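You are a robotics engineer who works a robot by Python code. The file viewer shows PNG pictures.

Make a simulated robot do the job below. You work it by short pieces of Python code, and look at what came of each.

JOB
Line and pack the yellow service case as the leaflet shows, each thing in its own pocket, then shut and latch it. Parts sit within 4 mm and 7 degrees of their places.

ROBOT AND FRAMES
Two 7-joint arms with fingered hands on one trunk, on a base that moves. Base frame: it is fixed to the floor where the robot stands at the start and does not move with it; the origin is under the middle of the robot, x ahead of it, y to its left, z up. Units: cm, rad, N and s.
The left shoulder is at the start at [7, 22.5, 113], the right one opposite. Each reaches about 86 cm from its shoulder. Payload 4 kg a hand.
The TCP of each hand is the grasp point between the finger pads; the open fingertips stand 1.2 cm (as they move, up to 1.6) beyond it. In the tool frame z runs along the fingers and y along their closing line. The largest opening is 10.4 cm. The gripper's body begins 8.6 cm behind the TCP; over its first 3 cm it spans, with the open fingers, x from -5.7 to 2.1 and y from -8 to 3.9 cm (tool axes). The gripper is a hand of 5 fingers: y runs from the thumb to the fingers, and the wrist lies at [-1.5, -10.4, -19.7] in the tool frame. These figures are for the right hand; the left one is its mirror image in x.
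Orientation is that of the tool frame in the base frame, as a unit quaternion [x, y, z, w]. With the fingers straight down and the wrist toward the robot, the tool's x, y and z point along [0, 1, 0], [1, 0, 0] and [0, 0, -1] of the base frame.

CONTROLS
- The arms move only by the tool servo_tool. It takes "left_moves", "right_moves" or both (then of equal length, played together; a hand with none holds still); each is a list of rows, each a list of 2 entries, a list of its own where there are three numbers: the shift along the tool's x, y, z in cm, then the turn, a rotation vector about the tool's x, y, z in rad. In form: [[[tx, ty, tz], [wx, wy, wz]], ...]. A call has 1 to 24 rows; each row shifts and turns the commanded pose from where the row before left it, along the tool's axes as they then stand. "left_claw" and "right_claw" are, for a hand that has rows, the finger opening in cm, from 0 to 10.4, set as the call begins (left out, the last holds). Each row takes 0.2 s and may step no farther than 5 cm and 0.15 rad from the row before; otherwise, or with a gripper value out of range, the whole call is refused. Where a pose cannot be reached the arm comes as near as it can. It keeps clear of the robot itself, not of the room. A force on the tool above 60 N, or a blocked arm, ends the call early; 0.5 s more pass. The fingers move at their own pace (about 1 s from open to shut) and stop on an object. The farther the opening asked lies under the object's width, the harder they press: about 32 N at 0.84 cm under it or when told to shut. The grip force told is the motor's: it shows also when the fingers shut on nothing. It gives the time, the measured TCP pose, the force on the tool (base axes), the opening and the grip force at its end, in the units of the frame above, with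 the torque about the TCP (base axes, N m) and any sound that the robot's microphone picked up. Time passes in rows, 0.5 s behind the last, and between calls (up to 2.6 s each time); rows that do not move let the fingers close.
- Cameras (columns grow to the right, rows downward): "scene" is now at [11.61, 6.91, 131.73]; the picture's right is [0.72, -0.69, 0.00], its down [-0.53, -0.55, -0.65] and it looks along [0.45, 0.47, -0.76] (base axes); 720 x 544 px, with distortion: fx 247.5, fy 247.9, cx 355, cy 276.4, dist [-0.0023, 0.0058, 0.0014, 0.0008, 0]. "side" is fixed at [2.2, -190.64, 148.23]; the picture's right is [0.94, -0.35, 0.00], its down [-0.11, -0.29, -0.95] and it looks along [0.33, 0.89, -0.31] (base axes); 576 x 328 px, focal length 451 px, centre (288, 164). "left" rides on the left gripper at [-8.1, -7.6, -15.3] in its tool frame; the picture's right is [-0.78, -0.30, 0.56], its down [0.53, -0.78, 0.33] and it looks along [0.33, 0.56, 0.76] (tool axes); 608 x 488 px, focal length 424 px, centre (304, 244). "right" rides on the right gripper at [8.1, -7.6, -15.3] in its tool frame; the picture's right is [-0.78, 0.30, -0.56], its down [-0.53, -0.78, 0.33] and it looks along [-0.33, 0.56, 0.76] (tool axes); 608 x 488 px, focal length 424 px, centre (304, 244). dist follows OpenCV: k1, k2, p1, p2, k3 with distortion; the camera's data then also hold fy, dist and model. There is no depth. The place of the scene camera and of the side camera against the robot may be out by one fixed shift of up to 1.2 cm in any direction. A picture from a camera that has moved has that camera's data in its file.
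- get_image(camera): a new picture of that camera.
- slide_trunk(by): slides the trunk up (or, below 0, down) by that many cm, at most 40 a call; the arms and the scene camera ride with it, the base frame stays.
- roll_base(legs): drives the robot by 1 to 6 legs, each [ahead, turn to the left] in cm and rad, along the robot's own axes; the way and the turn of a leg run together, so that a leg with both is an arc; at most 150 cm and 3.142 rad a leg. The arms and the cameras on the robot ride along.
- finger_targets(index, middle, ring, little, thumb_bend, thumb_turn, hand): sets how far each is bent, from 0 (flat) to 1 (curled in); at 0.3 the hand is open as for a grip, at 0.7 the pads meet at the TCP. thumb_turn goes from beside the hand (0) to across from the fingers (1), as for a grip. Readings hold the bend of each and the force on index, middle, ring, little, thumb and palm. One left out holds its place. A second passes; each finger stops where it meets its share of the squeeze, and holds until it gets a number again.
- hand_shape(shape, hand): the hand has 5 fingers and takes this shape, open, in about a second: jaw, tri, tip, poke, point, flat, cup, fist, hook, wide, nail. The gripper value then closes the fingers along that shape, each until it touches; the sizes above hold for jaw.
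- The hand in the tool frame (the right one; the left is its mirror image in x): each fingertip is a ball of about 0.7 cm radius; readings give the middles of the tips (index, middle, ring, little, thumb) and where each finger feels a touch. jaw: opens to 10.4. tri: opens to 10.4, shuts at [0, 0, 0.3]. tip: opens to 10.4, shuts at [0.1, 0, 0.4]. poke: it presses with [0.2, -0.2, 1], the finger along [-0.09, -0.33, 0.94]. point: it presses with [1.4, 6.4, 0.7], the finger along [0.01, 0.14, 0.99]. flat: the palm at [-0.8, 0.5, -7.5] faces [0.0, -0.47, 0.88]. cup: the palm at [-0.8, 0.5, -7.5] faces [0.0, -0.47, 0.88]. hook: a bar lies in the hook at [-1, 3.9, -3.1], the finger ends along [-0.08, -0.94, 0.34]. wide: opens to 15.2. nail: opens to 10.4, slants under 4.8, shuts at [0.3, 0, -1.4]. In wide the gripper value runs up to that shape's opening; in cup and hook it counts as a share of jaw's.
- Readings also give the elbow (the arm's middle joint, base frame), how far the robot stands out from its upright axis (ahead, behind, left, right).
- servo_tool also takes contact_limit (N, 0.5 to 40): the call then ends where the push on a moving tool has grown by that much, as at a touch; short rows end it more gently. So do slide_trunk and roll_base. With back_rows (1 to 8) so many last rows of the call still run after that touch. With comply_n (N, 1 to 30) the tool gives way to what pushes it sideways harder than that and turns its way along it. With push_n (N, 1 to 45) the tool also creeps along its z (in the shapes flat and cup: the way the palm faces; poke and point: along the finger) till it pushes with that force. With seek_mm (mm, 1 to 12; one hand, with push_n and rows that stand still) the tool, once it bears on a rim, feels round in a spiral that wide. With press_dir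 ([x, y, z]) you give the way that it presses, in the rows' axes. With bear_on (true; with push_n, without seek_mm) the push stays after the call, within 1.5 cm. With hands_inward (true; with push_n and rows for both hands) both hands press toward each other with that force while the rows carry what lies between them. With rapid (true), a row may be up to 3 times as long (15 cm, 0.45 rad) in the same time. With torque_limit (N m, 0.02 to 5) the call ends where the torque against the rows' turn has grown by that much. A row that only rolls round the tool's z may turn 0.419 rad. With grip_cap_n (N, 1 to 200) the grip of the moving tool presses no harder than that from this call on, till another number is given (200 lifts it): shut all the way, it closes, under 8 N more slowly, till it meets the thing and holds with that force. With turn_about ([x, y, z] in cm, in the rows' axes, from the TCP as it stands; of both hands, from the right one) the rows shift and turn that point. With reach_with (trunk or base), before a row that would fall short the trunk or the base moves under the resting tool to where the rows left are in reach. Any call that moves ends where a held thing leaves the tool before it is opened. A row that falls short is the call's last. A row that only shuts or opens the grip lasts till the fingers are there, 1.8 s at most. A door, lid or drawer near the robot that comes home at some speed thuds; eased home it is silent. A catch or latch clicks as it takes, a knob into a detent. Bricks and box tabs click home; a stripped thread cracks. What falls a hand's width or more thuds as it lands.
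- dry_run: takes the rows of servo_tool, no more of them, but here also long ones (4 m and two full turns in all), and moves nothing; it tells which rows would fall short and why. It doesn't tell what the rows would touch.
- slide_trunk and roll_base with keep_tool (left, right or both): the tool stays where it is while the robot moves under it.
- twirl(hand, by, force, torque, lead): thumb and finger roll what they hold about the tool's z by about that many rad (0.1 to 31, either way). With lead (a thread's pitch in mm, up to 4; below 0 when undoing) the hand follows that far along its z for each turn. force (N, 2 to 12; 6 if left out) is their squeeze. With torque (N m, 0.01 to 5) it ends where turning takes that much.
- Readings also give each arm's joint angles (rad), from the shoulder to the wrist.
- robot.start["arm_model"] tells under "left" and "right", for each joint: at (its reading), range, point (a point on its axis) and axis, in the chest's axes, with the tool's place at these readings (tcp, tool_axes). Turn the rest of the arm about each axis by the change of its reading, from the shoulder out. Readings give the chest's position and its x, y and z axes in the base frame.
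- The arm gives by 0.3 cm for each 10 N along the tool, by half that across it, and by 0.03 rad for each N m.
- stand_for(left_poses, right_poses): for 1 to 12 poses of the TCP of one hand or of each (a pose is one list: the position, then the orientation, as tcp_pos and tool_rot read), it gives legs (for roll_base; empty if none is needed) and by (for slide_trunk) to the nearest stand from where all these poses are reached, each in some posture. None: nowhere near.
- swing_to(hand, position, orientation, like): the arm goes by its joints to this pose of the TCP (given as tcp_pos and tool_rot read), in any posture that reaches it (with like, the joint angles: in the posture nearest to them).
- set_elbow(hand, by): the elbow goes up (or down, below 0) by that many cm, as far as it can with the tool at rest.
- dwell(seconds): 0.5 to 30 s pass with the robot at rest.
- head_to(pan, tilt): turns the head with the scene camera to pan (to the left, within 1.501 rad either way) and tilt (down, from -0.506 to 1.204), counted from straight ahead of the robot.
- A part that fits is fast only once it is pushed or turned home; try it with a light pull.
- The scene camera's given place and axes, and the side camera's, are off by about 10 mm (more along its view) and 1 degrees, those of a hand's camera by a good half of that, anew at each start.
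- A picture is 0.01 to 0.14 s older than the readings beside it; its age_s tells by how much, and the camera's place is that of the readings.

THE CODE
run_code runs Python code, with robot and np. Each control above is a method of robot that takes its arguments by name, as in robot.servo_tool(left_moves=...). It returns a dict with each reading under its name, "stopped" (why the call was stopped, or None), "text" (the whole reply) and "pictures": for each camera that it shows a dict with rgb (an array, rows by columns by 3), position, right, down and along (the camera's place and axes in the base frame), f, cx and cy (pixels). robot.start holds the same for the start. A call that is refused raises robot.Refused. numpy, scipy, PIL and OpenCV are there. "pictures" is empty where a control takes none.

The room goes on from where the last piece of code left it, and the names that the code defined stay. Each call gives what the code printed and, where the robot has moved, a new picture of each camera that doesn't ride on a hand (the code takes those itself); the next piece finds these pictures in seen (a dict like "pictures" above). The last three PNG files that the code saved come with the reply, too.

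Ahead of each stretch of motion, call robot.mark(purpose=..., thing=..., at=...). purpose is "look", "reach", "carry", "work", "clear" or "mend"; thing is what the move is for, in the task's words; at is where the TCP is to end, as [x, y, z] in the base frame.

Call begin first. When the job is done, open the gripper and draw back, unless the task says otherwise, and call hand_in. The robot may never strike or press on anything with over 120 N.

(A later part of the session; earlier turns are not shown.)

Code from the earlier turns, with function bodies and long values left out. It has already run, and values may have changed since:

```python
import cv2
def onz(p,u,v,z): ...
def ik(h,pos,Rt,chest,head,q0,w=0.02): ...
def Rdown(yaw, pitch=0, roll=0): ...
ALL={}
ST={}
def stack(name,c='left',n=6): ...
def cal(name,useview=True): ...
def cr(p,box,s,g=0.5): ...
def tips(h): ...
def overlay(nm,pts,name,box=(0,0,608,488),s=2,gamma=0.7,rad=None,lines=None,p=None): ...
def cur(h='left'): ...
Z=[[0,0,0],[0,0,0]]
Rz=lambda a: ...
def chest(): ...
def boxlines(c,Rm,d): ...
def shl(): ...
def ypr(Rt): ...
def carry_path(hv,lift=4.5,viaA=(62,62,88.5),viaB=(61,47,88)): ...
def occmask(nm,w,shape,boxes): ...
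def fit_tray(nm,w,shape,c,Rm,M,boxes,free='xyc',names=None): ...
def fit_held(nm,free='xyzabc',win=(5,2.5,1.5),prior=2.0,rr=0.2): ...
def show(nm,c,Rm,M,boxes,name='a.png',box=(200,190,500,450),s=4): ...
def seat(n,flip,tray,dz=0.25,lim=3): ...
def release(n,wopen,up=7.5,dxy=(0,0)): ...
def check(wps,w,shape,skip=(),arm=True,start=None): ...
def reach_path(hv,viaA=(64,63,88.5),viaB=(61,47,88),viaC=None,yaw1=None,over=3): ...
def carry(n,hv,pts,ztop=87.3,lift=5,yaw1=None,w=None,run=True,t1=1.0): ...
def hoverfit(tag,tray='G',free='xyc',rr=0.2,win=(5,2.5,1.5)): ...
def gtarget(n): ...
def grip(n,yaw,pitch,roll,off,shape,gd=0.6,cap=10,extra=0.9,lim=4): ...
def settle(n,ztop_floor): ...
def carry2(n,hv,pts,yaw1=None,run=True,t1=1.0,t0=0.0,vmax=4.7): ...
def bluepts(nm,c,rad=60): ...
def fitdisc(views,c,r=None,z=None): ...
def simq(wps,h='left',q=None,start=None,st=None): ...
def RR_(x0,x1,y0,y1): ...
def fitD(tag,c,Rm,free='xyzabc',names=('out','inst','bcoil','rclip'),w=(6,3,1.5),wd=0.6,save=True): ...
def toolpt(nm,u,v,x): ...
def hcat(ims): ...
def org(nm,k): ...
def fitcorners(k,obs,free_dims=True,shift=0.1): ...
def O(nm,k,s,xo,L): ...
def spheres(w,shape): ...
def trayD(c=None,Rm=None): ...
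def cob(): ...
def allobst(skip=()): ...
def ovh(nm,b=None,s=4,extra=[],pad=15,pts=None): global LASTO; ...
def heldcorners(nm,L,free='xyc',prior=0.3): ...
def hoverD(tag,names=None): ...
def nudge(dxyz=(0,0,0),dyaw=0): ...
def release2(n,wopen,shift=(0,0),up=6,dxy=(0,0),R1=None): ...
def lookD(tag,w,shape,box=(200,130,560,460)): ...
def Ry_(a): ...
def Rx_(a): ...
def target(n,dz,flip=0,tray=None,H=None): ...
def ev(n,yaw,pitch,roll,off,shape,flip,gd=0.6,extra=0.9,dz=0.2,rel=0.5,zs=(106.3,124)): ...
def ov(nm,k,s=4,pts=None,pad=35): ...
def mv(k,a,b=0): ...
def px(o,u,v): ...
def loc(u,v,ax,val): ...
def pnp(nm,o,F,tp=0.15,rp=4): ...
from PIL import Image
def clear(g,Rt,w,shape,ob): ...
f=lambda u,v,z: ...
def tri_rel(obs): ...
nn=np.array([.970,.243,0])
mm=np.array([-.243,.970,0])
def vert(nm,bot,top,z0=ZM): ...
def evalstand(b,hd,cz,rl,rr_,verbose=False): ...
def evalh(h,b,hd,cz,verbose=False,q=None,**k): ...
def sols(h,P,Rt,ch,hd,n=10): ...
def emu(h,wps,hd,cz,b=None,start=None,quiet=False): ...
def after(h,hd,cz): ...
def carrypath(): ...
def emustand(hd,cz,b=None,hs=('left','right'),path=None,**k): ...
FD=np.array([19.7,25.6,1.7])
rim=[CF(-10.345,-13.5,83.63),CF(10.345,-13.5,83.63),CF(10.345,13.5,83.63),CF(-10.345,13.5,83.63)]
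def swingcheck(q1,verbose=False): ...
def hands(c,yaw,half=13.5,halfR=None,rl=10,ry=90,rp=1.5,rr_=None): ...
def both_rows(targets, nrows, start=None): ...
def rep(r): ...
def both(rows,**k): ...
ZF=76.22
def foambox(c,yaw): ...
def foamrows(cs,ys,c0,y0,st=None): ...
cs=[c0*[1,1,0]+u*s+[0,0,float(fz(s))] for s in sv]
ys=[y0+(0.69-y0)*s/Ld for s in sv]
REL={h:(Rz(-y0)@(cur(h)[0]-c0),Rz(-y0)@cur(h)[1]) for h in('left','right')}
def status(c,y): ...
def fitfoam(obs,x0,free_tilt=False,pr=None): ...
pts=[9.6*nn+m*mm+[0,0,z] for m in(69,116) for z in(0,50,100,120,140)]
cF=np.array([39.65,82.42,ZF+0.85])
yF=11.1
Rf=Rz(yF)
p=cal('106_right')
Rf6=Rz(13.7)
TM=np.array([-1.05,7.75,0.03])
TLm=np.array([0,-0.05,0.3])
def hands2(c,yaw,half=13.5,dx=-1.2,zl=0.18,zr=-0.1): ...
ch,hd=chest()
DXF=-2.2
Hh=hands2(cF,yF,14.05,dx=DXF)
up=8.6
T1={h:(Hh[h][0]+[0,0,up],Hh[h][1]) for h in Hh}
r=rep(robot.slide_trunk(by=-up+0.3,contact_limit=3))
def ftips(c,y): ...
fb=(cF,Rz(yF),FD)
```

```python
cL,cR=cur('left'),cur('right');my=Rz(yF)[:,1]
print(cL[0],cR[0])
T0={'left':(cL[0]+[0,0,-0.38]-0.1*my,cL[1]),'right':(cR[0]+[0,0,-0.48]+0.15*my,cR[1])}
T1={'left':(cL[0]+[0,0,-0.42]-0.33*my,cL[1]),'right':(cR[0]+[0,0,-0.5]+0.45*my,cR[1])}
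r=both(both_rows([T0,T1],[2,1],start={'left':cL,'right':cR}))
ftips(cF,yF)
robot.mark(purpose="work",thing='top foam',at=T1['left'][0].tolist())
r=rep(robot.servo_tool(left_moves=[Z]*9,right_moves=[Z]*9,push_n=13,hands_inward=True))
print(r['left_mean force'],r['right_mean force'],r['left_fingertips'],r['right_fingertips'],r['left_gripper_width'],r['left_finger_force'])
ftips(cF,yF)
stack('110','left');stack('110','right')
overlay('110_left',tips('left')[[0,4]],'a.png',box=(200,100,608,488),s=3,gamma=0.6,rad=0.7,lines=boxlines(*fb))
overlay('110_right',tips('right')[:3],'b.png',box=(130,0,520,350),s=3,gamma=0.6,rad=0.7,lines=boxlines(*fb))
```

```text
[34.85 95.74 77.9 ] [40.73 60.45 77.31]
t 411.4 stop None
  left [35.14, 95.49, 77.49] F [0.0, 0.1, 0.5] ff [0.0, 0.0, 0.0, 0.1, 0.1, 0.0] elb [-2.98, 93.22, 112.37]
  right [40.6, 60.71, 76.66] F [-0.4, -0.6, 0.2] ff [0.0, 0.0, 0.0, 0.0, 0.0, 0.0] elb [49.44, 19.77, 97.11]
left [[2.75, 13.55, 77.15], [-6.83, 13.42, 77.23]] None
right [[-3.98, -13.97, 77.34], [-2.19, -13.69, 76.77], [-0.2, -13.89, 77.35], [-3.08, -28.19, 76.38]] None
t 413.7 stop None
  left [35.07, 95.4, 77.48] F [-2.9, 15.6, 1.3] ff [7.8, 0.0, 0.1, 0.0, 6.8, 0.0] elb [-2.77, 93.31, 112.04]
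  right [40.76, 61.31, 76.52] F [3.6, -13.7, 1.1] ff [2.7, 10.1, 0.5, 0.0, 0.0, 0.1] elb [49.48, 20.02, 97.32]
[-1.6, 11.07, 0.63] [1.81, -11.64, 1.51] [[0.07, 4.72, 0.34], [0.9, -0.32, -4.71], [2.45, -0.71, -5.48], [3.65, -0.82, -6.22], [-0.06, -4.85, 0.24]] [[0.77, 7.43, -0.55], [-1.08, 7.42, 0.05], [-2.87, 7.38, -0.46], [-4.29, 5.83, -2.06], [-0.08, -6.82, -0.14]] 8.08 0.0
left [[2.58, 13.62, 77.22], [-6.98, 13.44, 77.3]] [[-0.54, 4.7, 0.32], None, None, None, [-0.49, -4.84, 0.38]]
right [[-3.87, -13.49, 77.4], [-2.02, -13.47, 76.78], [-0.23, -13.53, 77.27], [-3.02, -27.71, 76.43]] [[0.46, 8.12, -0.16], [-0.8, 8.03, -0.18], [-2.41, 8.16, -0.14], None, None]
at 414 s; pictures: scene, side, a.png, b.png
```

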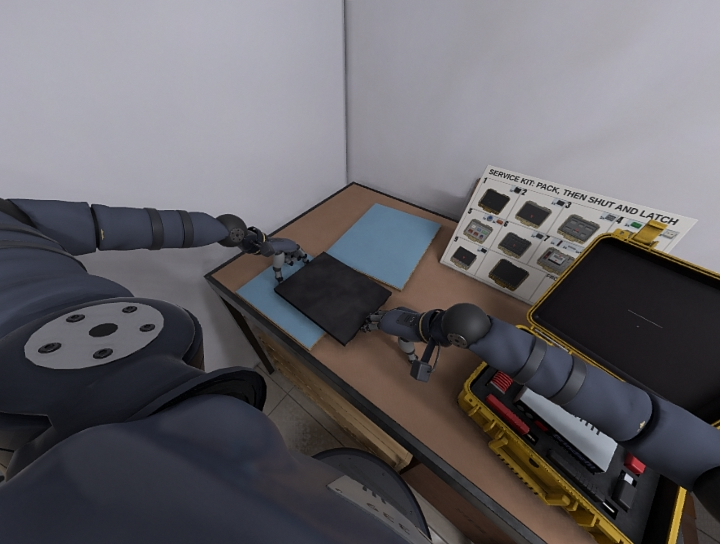

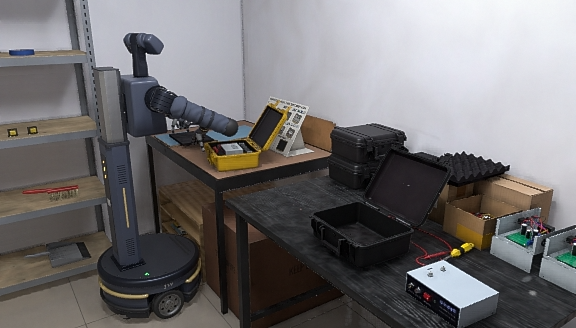

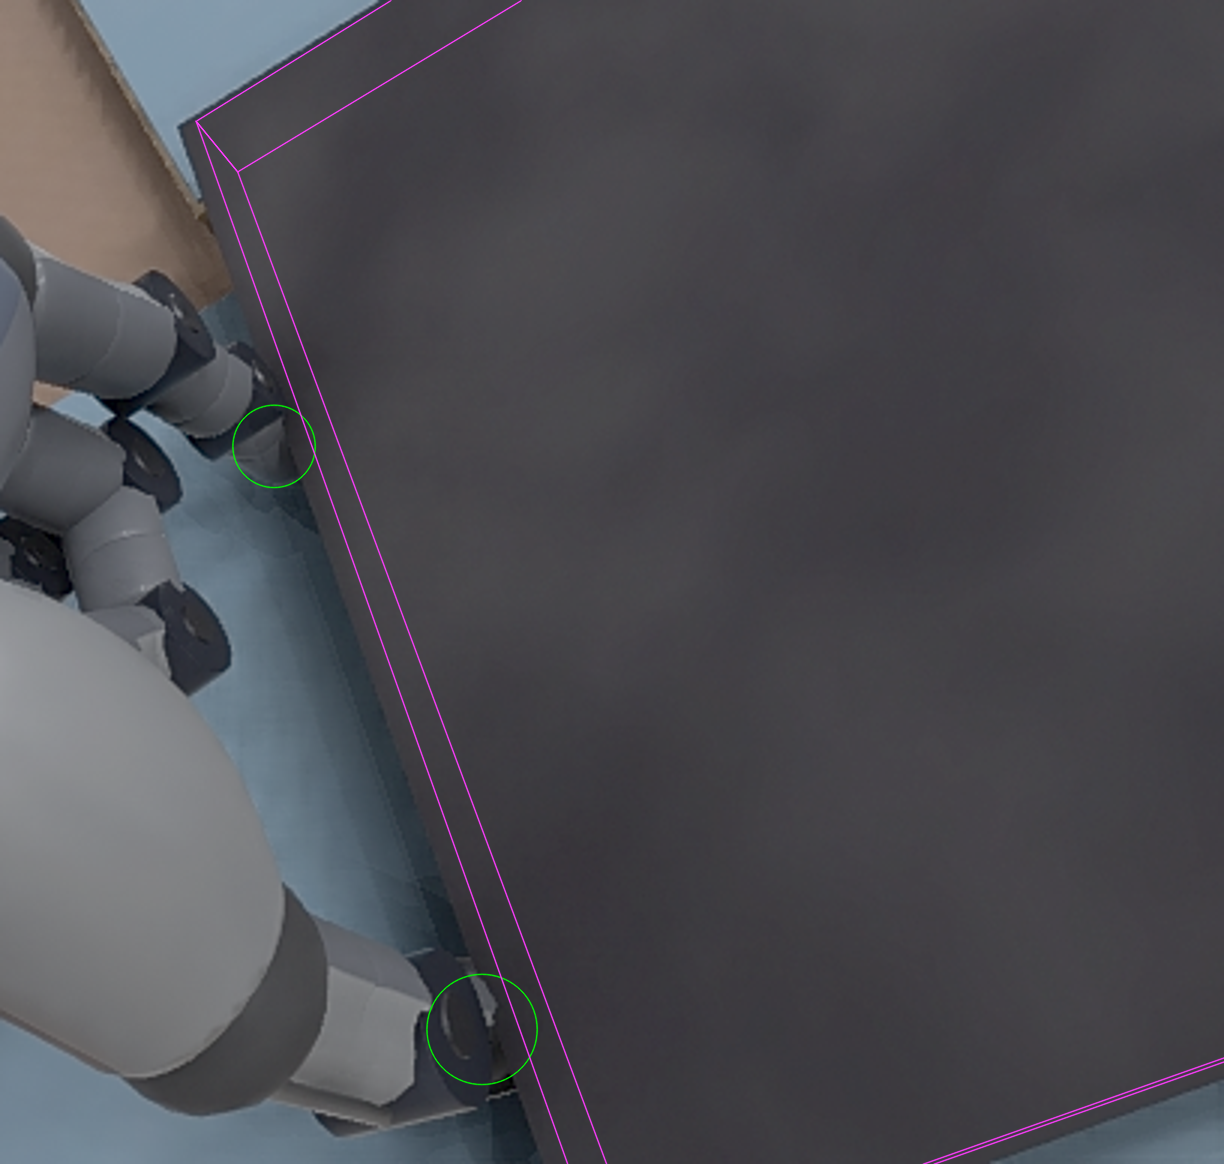

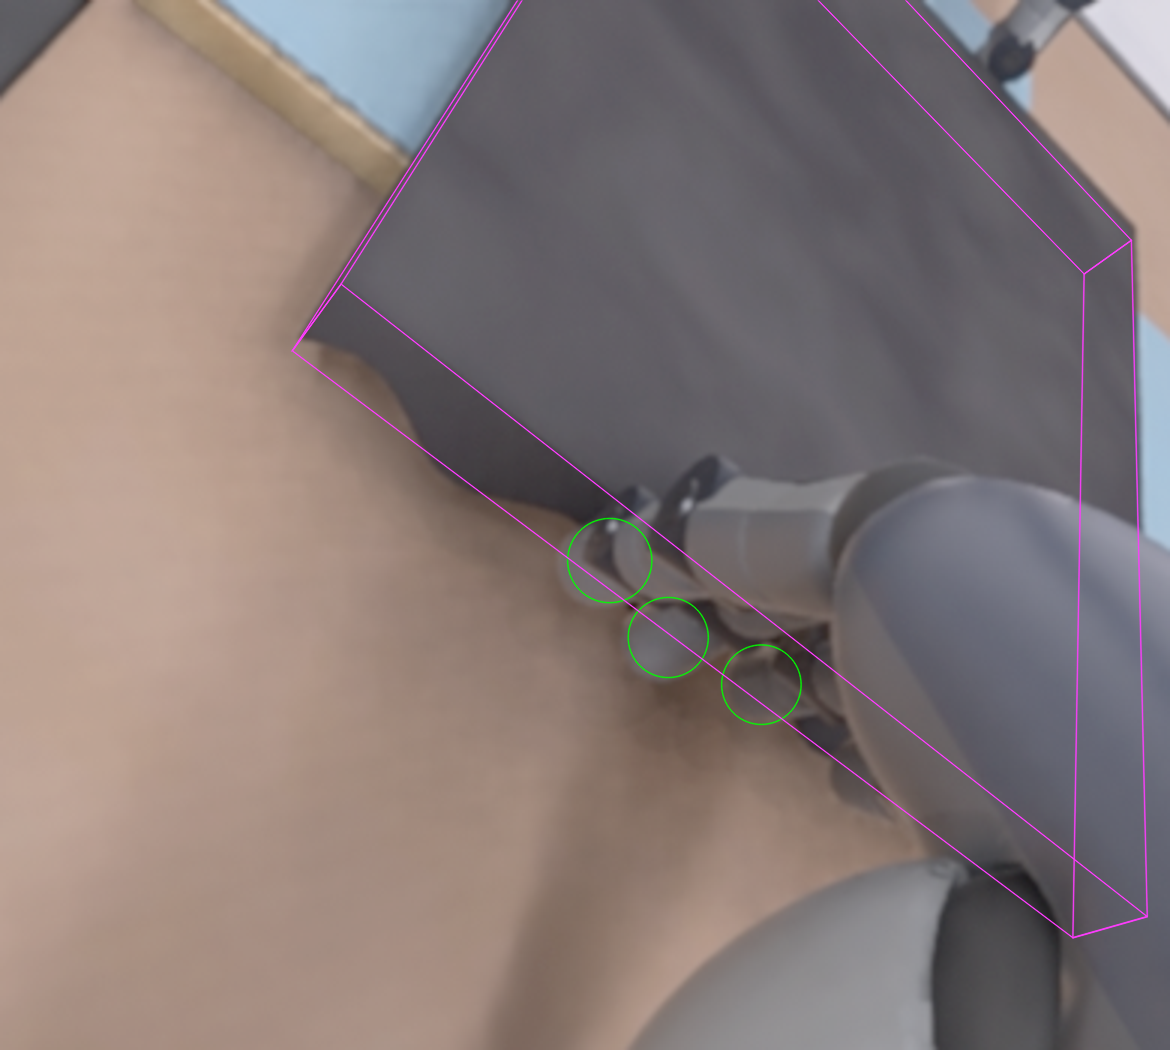

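```python
robot.mark(purpose="carry",thing='top foam',at=(cur('left')[0]+[0,0,9.4]).tolist())
r=rep(robot.slide_trunk(by=9.4))
cF2=cF+[0,0,9.4]
ftips(cF,yF);print(r['left_gripper_width'],r['left_finger_force'])
stack('111','left');stack('111','right');fb=(cF2,Rz(yF),FD)
overlay('111_left',tips('left')[[0,4]],'a.png',box=(200,100,608,488),s=3,gamma=0.6,rad=0.7,lines=boxlines(*fb))
overlay('111_right',tips('right')[:3],'b.png',box=(130,0,520,350),s=3,gamma=0.6,rad=0.7,lines=boxlines(*fb))
```

```text
t 415.4 stop None
  left [34.92, 95.26, 86.74] F [-2.8, 12.3, -0.6] ff [6.1, 0.0, 0.0, 0.0, 6.7, 0.0] elb [-2.97, 93.25, 121.19]
  right [40.68, 61.29, 85.66] F [2.8, -12.0, -1.2] ff [0.1, 9.3, 3.7, 0.0, 0.0, 0.1] elb [49.37, 20.3, 106.4]
left [[2.6, 13.51, 86.45], [-6.93, 13.45, 86.49]] [[-0.48, 4.69, 0.34], None, None, None, [-0.56, -4.8, 0.49]]
right [[-3.81, -13.54, 86.5], [-2.1, -13.58, 86.01], [0.2, -13.5, 86.67], [-2.98, -27.7, 85.79]] [None, [-0.86, 8.04, -0.55], [-2.91, 8.09, -0.6], None, None]
8.46 0.0
at 415 s; pictures: scene, side, a.png, b.png
```

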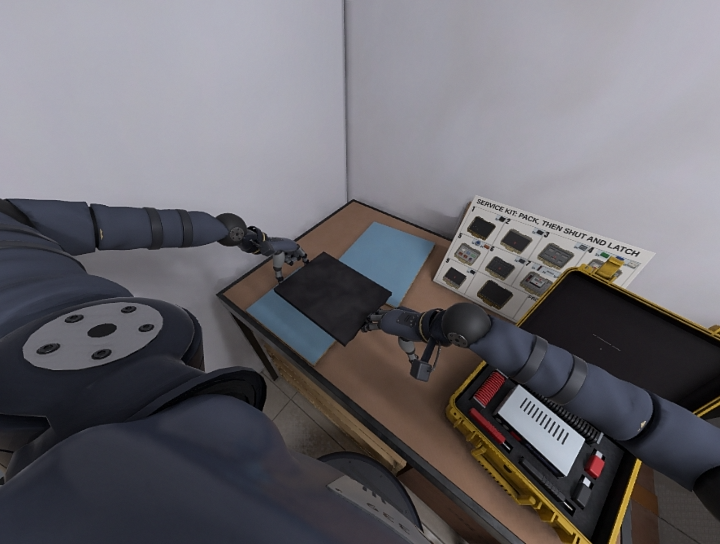

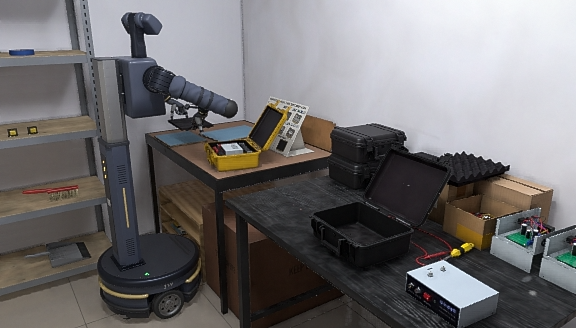

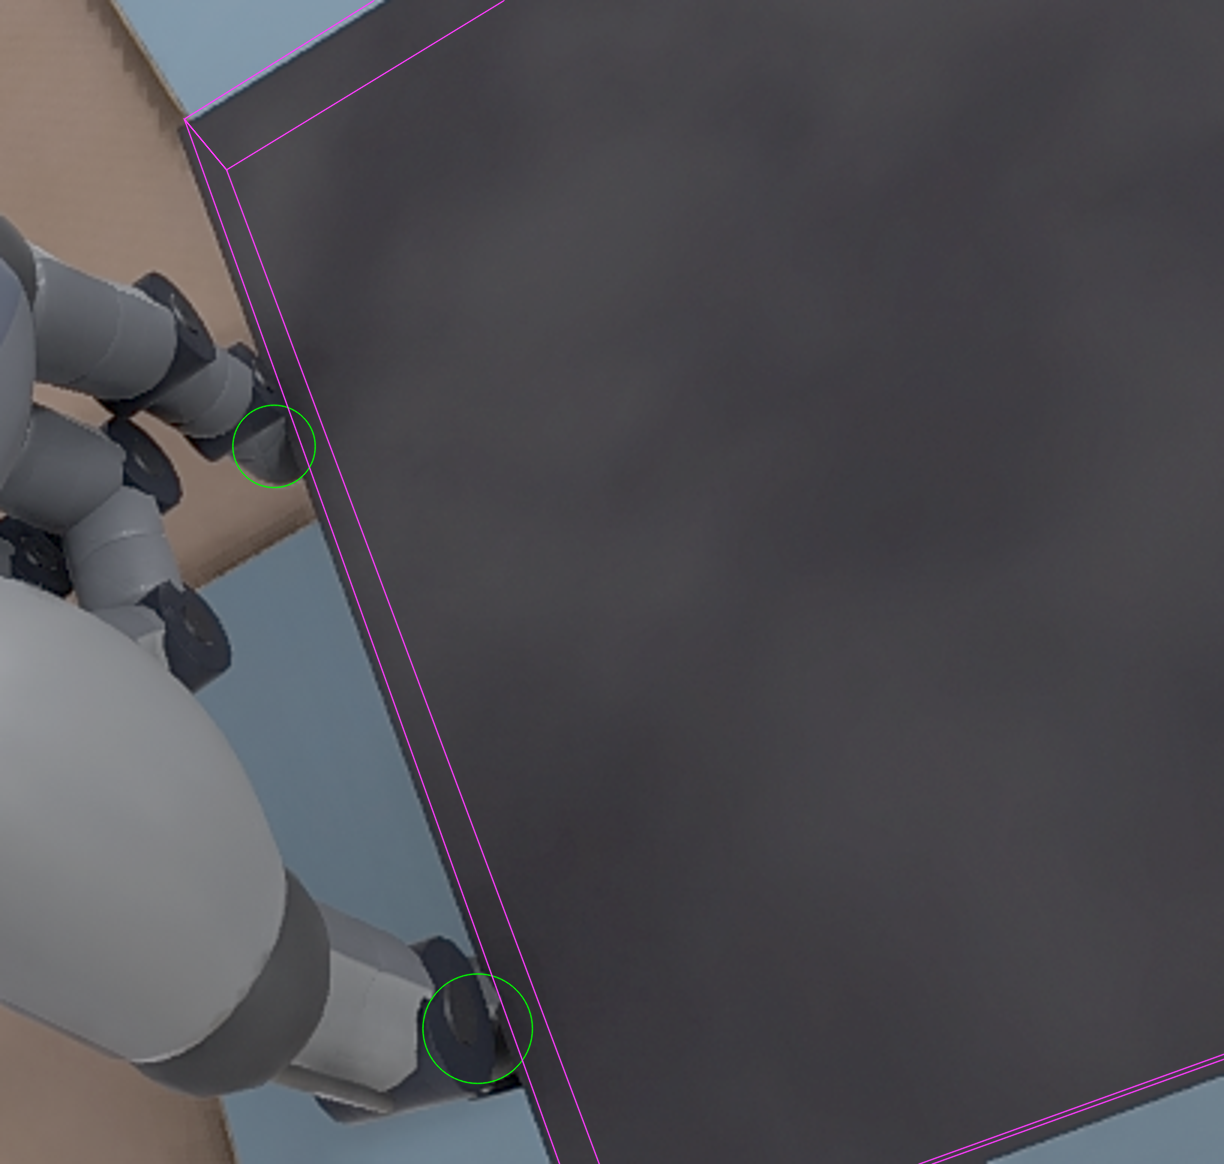

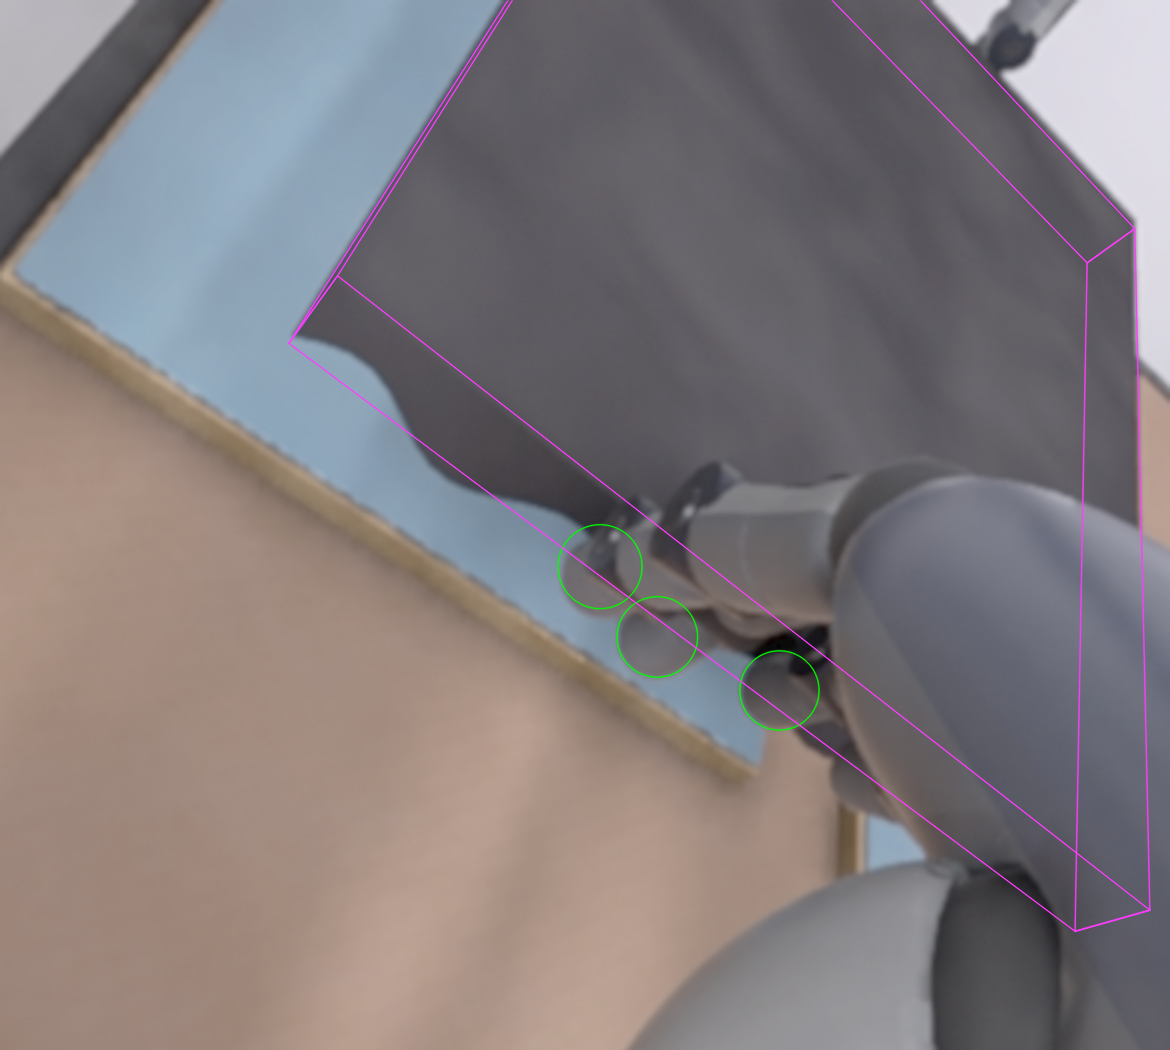

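```python
c0=np.array([39.6,82.4,86.3]);y0=11.1;cH=np.array([52.3,31.07,86.3])
u=cH-c0;Ld=np.linalg.norm(u);u/=Ld
REL={h:(Rz(-y0)@(cur(h)[0]-c0),Rz(-y0)@cur(h)[1]) for h in('left','right')}
pose=lambda s:(c0+u*s,y0+(0.69-y0)*s/Ld)
def nominal(s):
    c,y=pose(s);return {h:(c+Rz(y)@REL[h][0],Rz(y)@REL[h][1]) for h in REL}
def leg(s0,s1,steps):
    steps=np.array(steps,float);sv=s0+np.cumsum(steps)/steps.sum()*(s1-s0)
    cs=[pose(s)[0] for s in sv];ys=[pose(s)[1] for s in sv]
    return foamrows(cs,ys,*pose(s0),st=nominal(s0))
robot.mark(purpose="carry",thing='top foam',at=nominal(Ld)['left'][0].tolist())
r=both(leg(0,10,[0.3,0.6,0.9]+[1.1]*6+[0.9,0.6,0.3]))
status(*pose(10))
```

```text
t 418.3 stop None
  left [37.95, 85.67, 86.85] F [-2.5, 12.5, -0.8] ff [6.8, 0.0, 0.0, 0.1, 6.0, 0.0] elb [-0.19, 94.03, 120.19]
  right [42.34, 51.56, 85.91] F [2.7, -12.6, -0.3] ff [0.6, 8.5, 3.8, 0.0, 0.1, 0.0] elb [48.77, 10.34, 107.27]
left dev [-0.11  0.01  0.05] [-0.19 -0.09  0.48] touch [[-0.47, 4.71, 0.29], None, None, None, [-0.51, -4.81, 0.39]] tips [[0.07, 4.72, 0.34], [0.06, -4.71, 0.28]]
right dev [-0.16 -0.12  0.02] [-0.13 -0.03  0.33] touch [[0.46, 7.93, -0.19], [-1.02, 8.06, -0.95], [-2.67, 8.1, -0.56], None, None] tips [[-1.08, 7.28, 0.07]]
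at 419 s; pictures: scene, side
```

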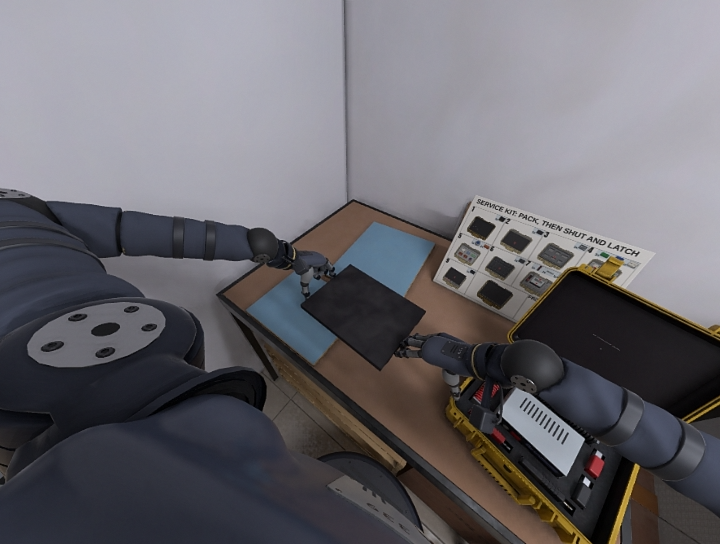

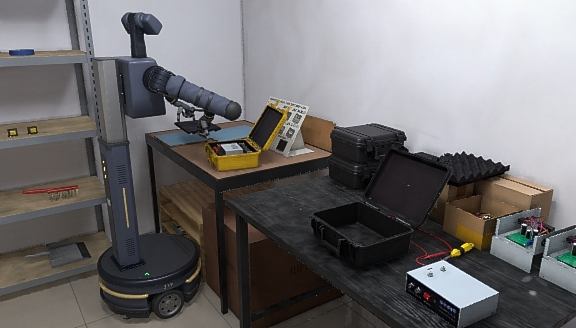

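```python
stack('112','right');stack('112','left')
def trackpt(a,b,uv,hw=9):
    A_=cv2.cvtColor(ALL[a]['rgb'],cv2.COLOR_RGB2GRAY);return None
ims=[cr(ALL[k+'_right'],(210,70,400,250),4,0.6) for k in('111','112')];Image.fromarray(hcat(ims)).save('a.png')
ims=[cr(ALL[k+'_left'],(240,120,420,488),3,0.6) for k in('111','112')];Image.fromarray(hcat(ims)).save('b.png')
```

```text
at 419 s; pictures: a.png, b.png
```

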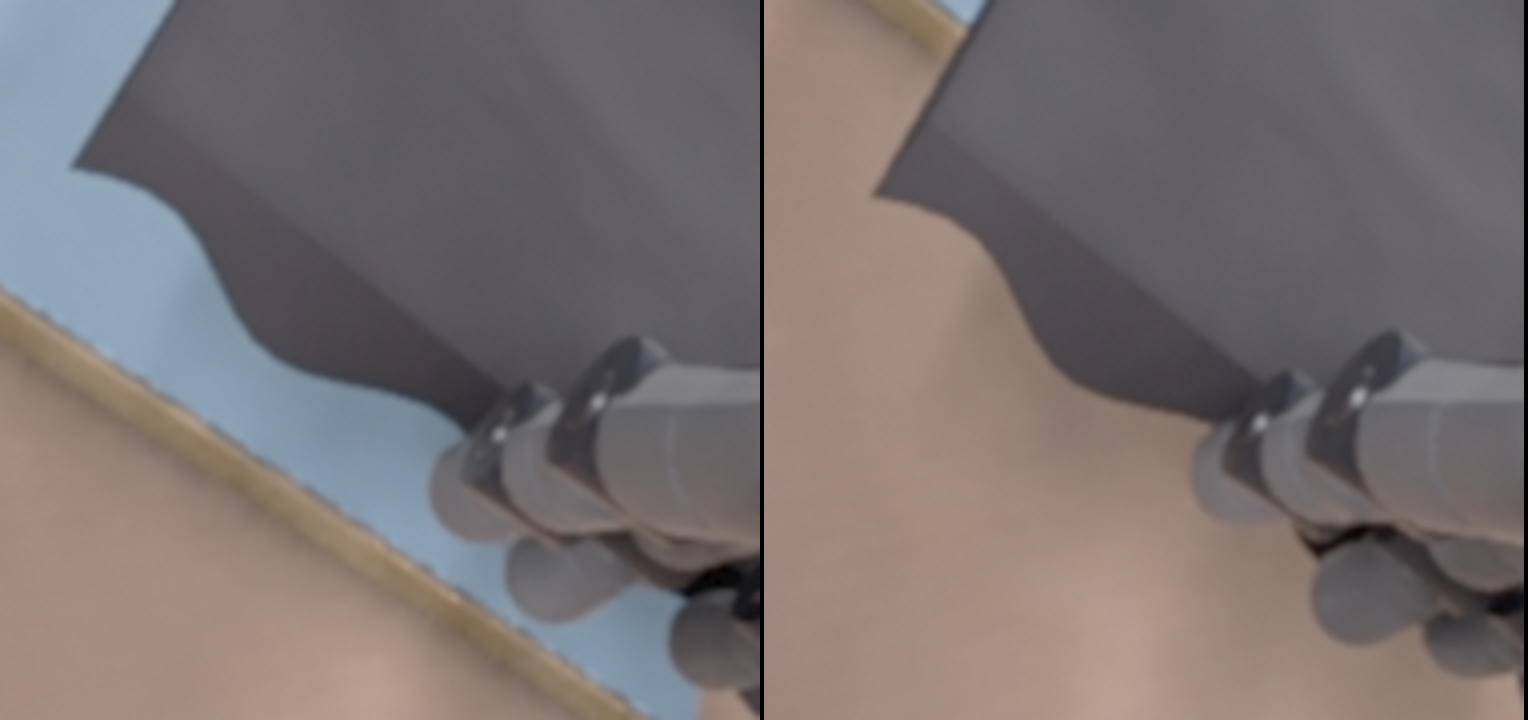

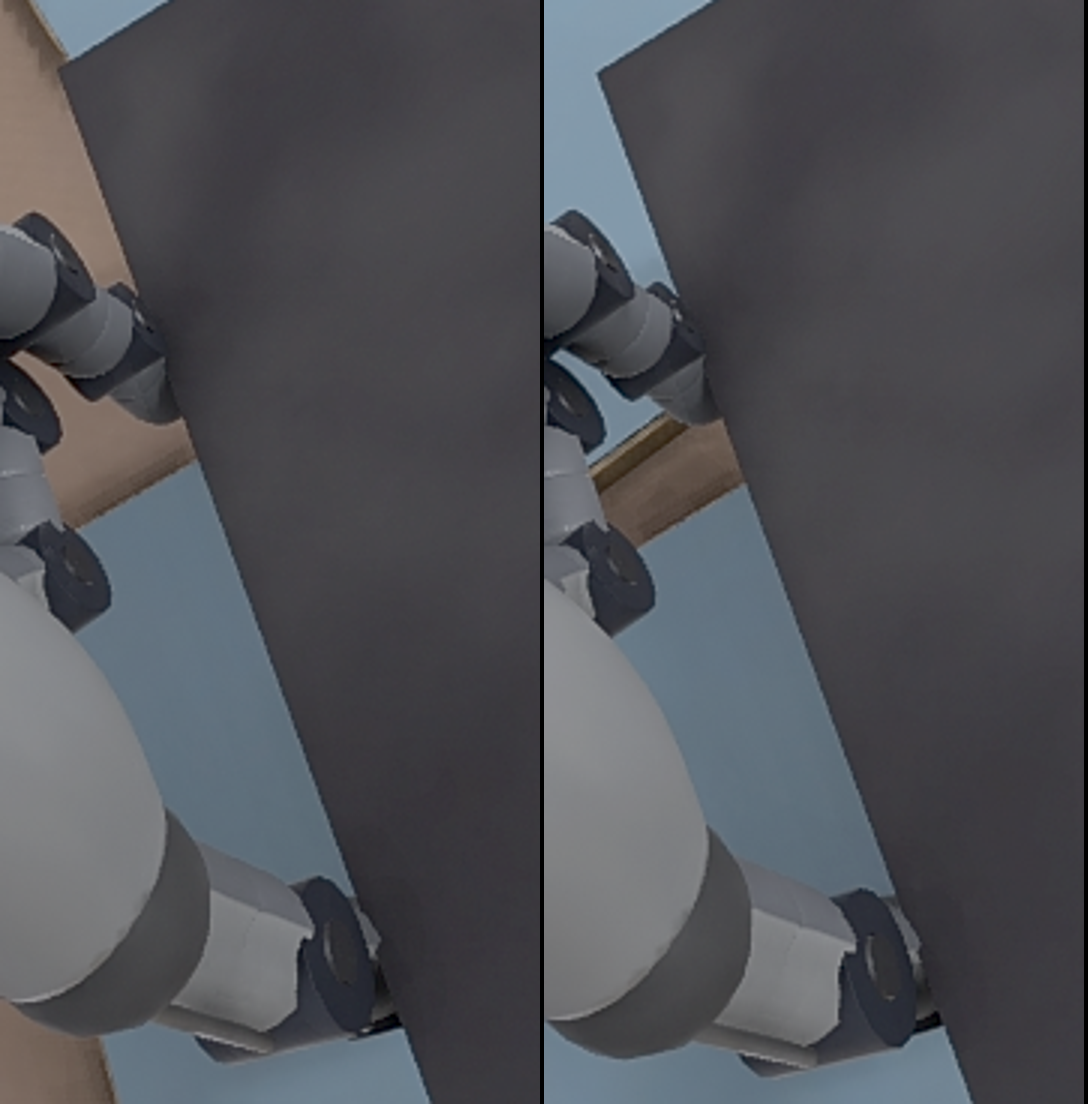

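```python
prof=[0.3,0.65,1.05]+[1.4]*12+[1.05,0.65,0.3]
r=both(leg(10,31.5,prof))
status(*pose(31.5))
stack('113','right');stack('113','left')
ims=[cr(ALL[k+'_right'],(210,70,400,250),4,0.6) for k in('112','113')];Image.fromarray(hcat(ims)).save('a.png')
ims=[cr(ALL[k+'_left'],(240,120,420,488),2,0.6) for k in('112','113')];Image.fromarray(hcat(ims)).save('b.png')
```

```text
t 423.0 stop None
  left [44.2, 65.18, 87.1] F [-0.8, 12.8, 0.5] ff [5.3, 0.0, 0.0, 0.0, 7.1, 0.0] elb [15.12, 92.99, 112.98]
  right [46.02, 30.69, 85.67] F [0.9, -12.3, 0.5] ff [4.1, 7.7, 1.8, 0.0, 0.0, 0.0] elb [38.47, -7.98, 114.63]
left dev [0.19 0.   0.21] [-0.03 -0.17  0.52] touch [[-0.53, 4.73, 0.39], None, None, None, [-0.47, -4.84, 0.51]] tips [[0.02, 4.73, 0.48], [0.06, -4.71, 0.28]]
right dev [ 0.15 -0.13 -0.13] [ 0.18 -0.04  0.18] touch [[0.5, 8.0, -0.33], [-0.75, 8.09, -0.74], [-2.89, 8.17, -0.44], None, None] tips [[-0.83, 7.43, -0.01]]
at 423 s; pictures: scene, side, a.png, b.png
```

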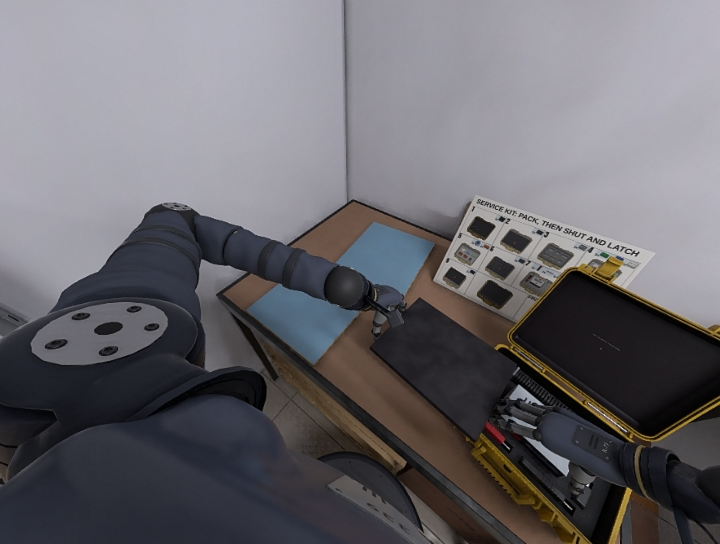

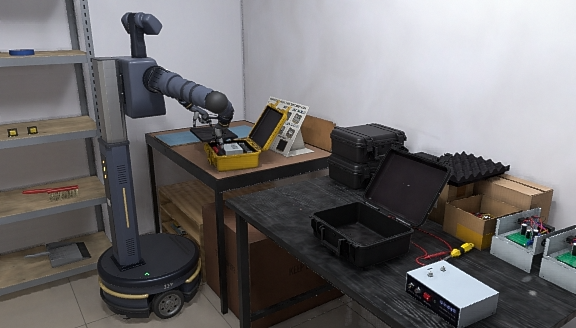

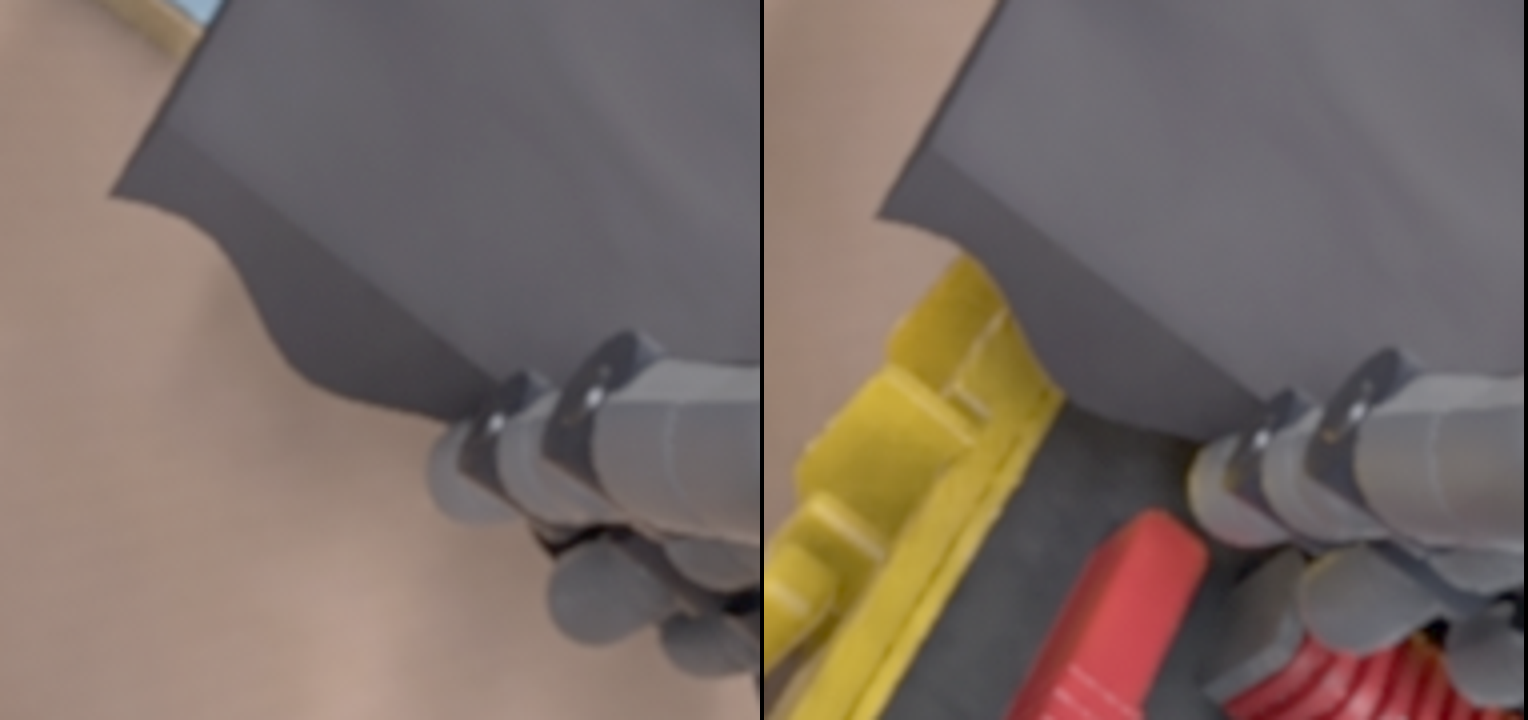

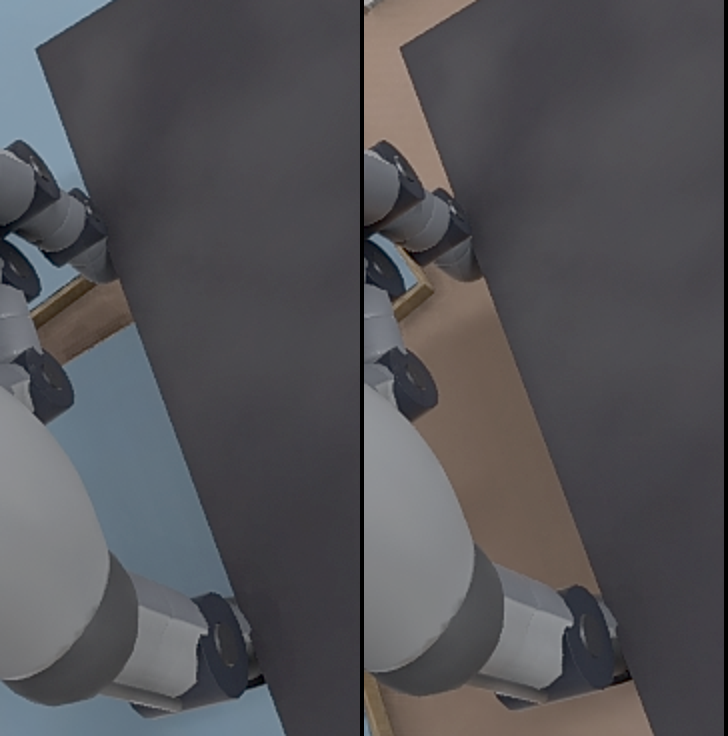

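```python
r=both(leg(31.5,Ld,prof))
status(*pose(Ld))
stack('114','right');stack('114','left');stack('114','scene')
fb=(cH,Rz(0.69),FD)
overlay('114_left',tips('left')[[0,4]],'a.png',box=(150,0,608,488),s=2,gamma=0.6,rad=0.7,lines=boxlines(*fb)+[rim])
overlay('114_right',tips('right')[:3],'b.png',box=(100,0,560,400),s=3,gamma=0.6,rad=0.7,lines=boxlines(*fb)+[rim])
overlay('114_scene',None,'c.png',box=(430,300,700,544),s=5,gamma=0.6,lines=boxlines(*fb)+[rim])
```

```text
t 427.5 stop None
  left [50.43, 44.35, 87.16] F [0.1, 11.6, 0.5] ff [5.8, 0.0, 0.0, 0.1, 6.5, 0.1] elb [32.34, 78.91, 107.09]
  right [49.72, 9.99, 85.77] F [-0.6, -11.8, -0.9] ff [2.5, 7.5, 2.3, 0.1, 0.0, 0.0] elb [28.35, -13.33, 121.62]
left dev [ 0.25 -0.16  0.38] [0.04 0.25 0.41] touch [[-0.51, 4.72, 0.52], None, None, None, [-0.44, -4.81, 0.44]] tips [[-0.01, 4.67, 0.43], [0.1, -4.81, 0.26]]
right dev [ 0.14 -0.28 -0.1 ] [-0.1  -0.05  0.42] touch [[0.54, 8.17, -0.24], [-0.94, 8.21, -0.64], [-2.3, 8.25, -0.74], None, None] tips [[-0.77, 7.38, 0.18]]
at 428 s; pictures: scene, side, a.png, b.png, c.png
```

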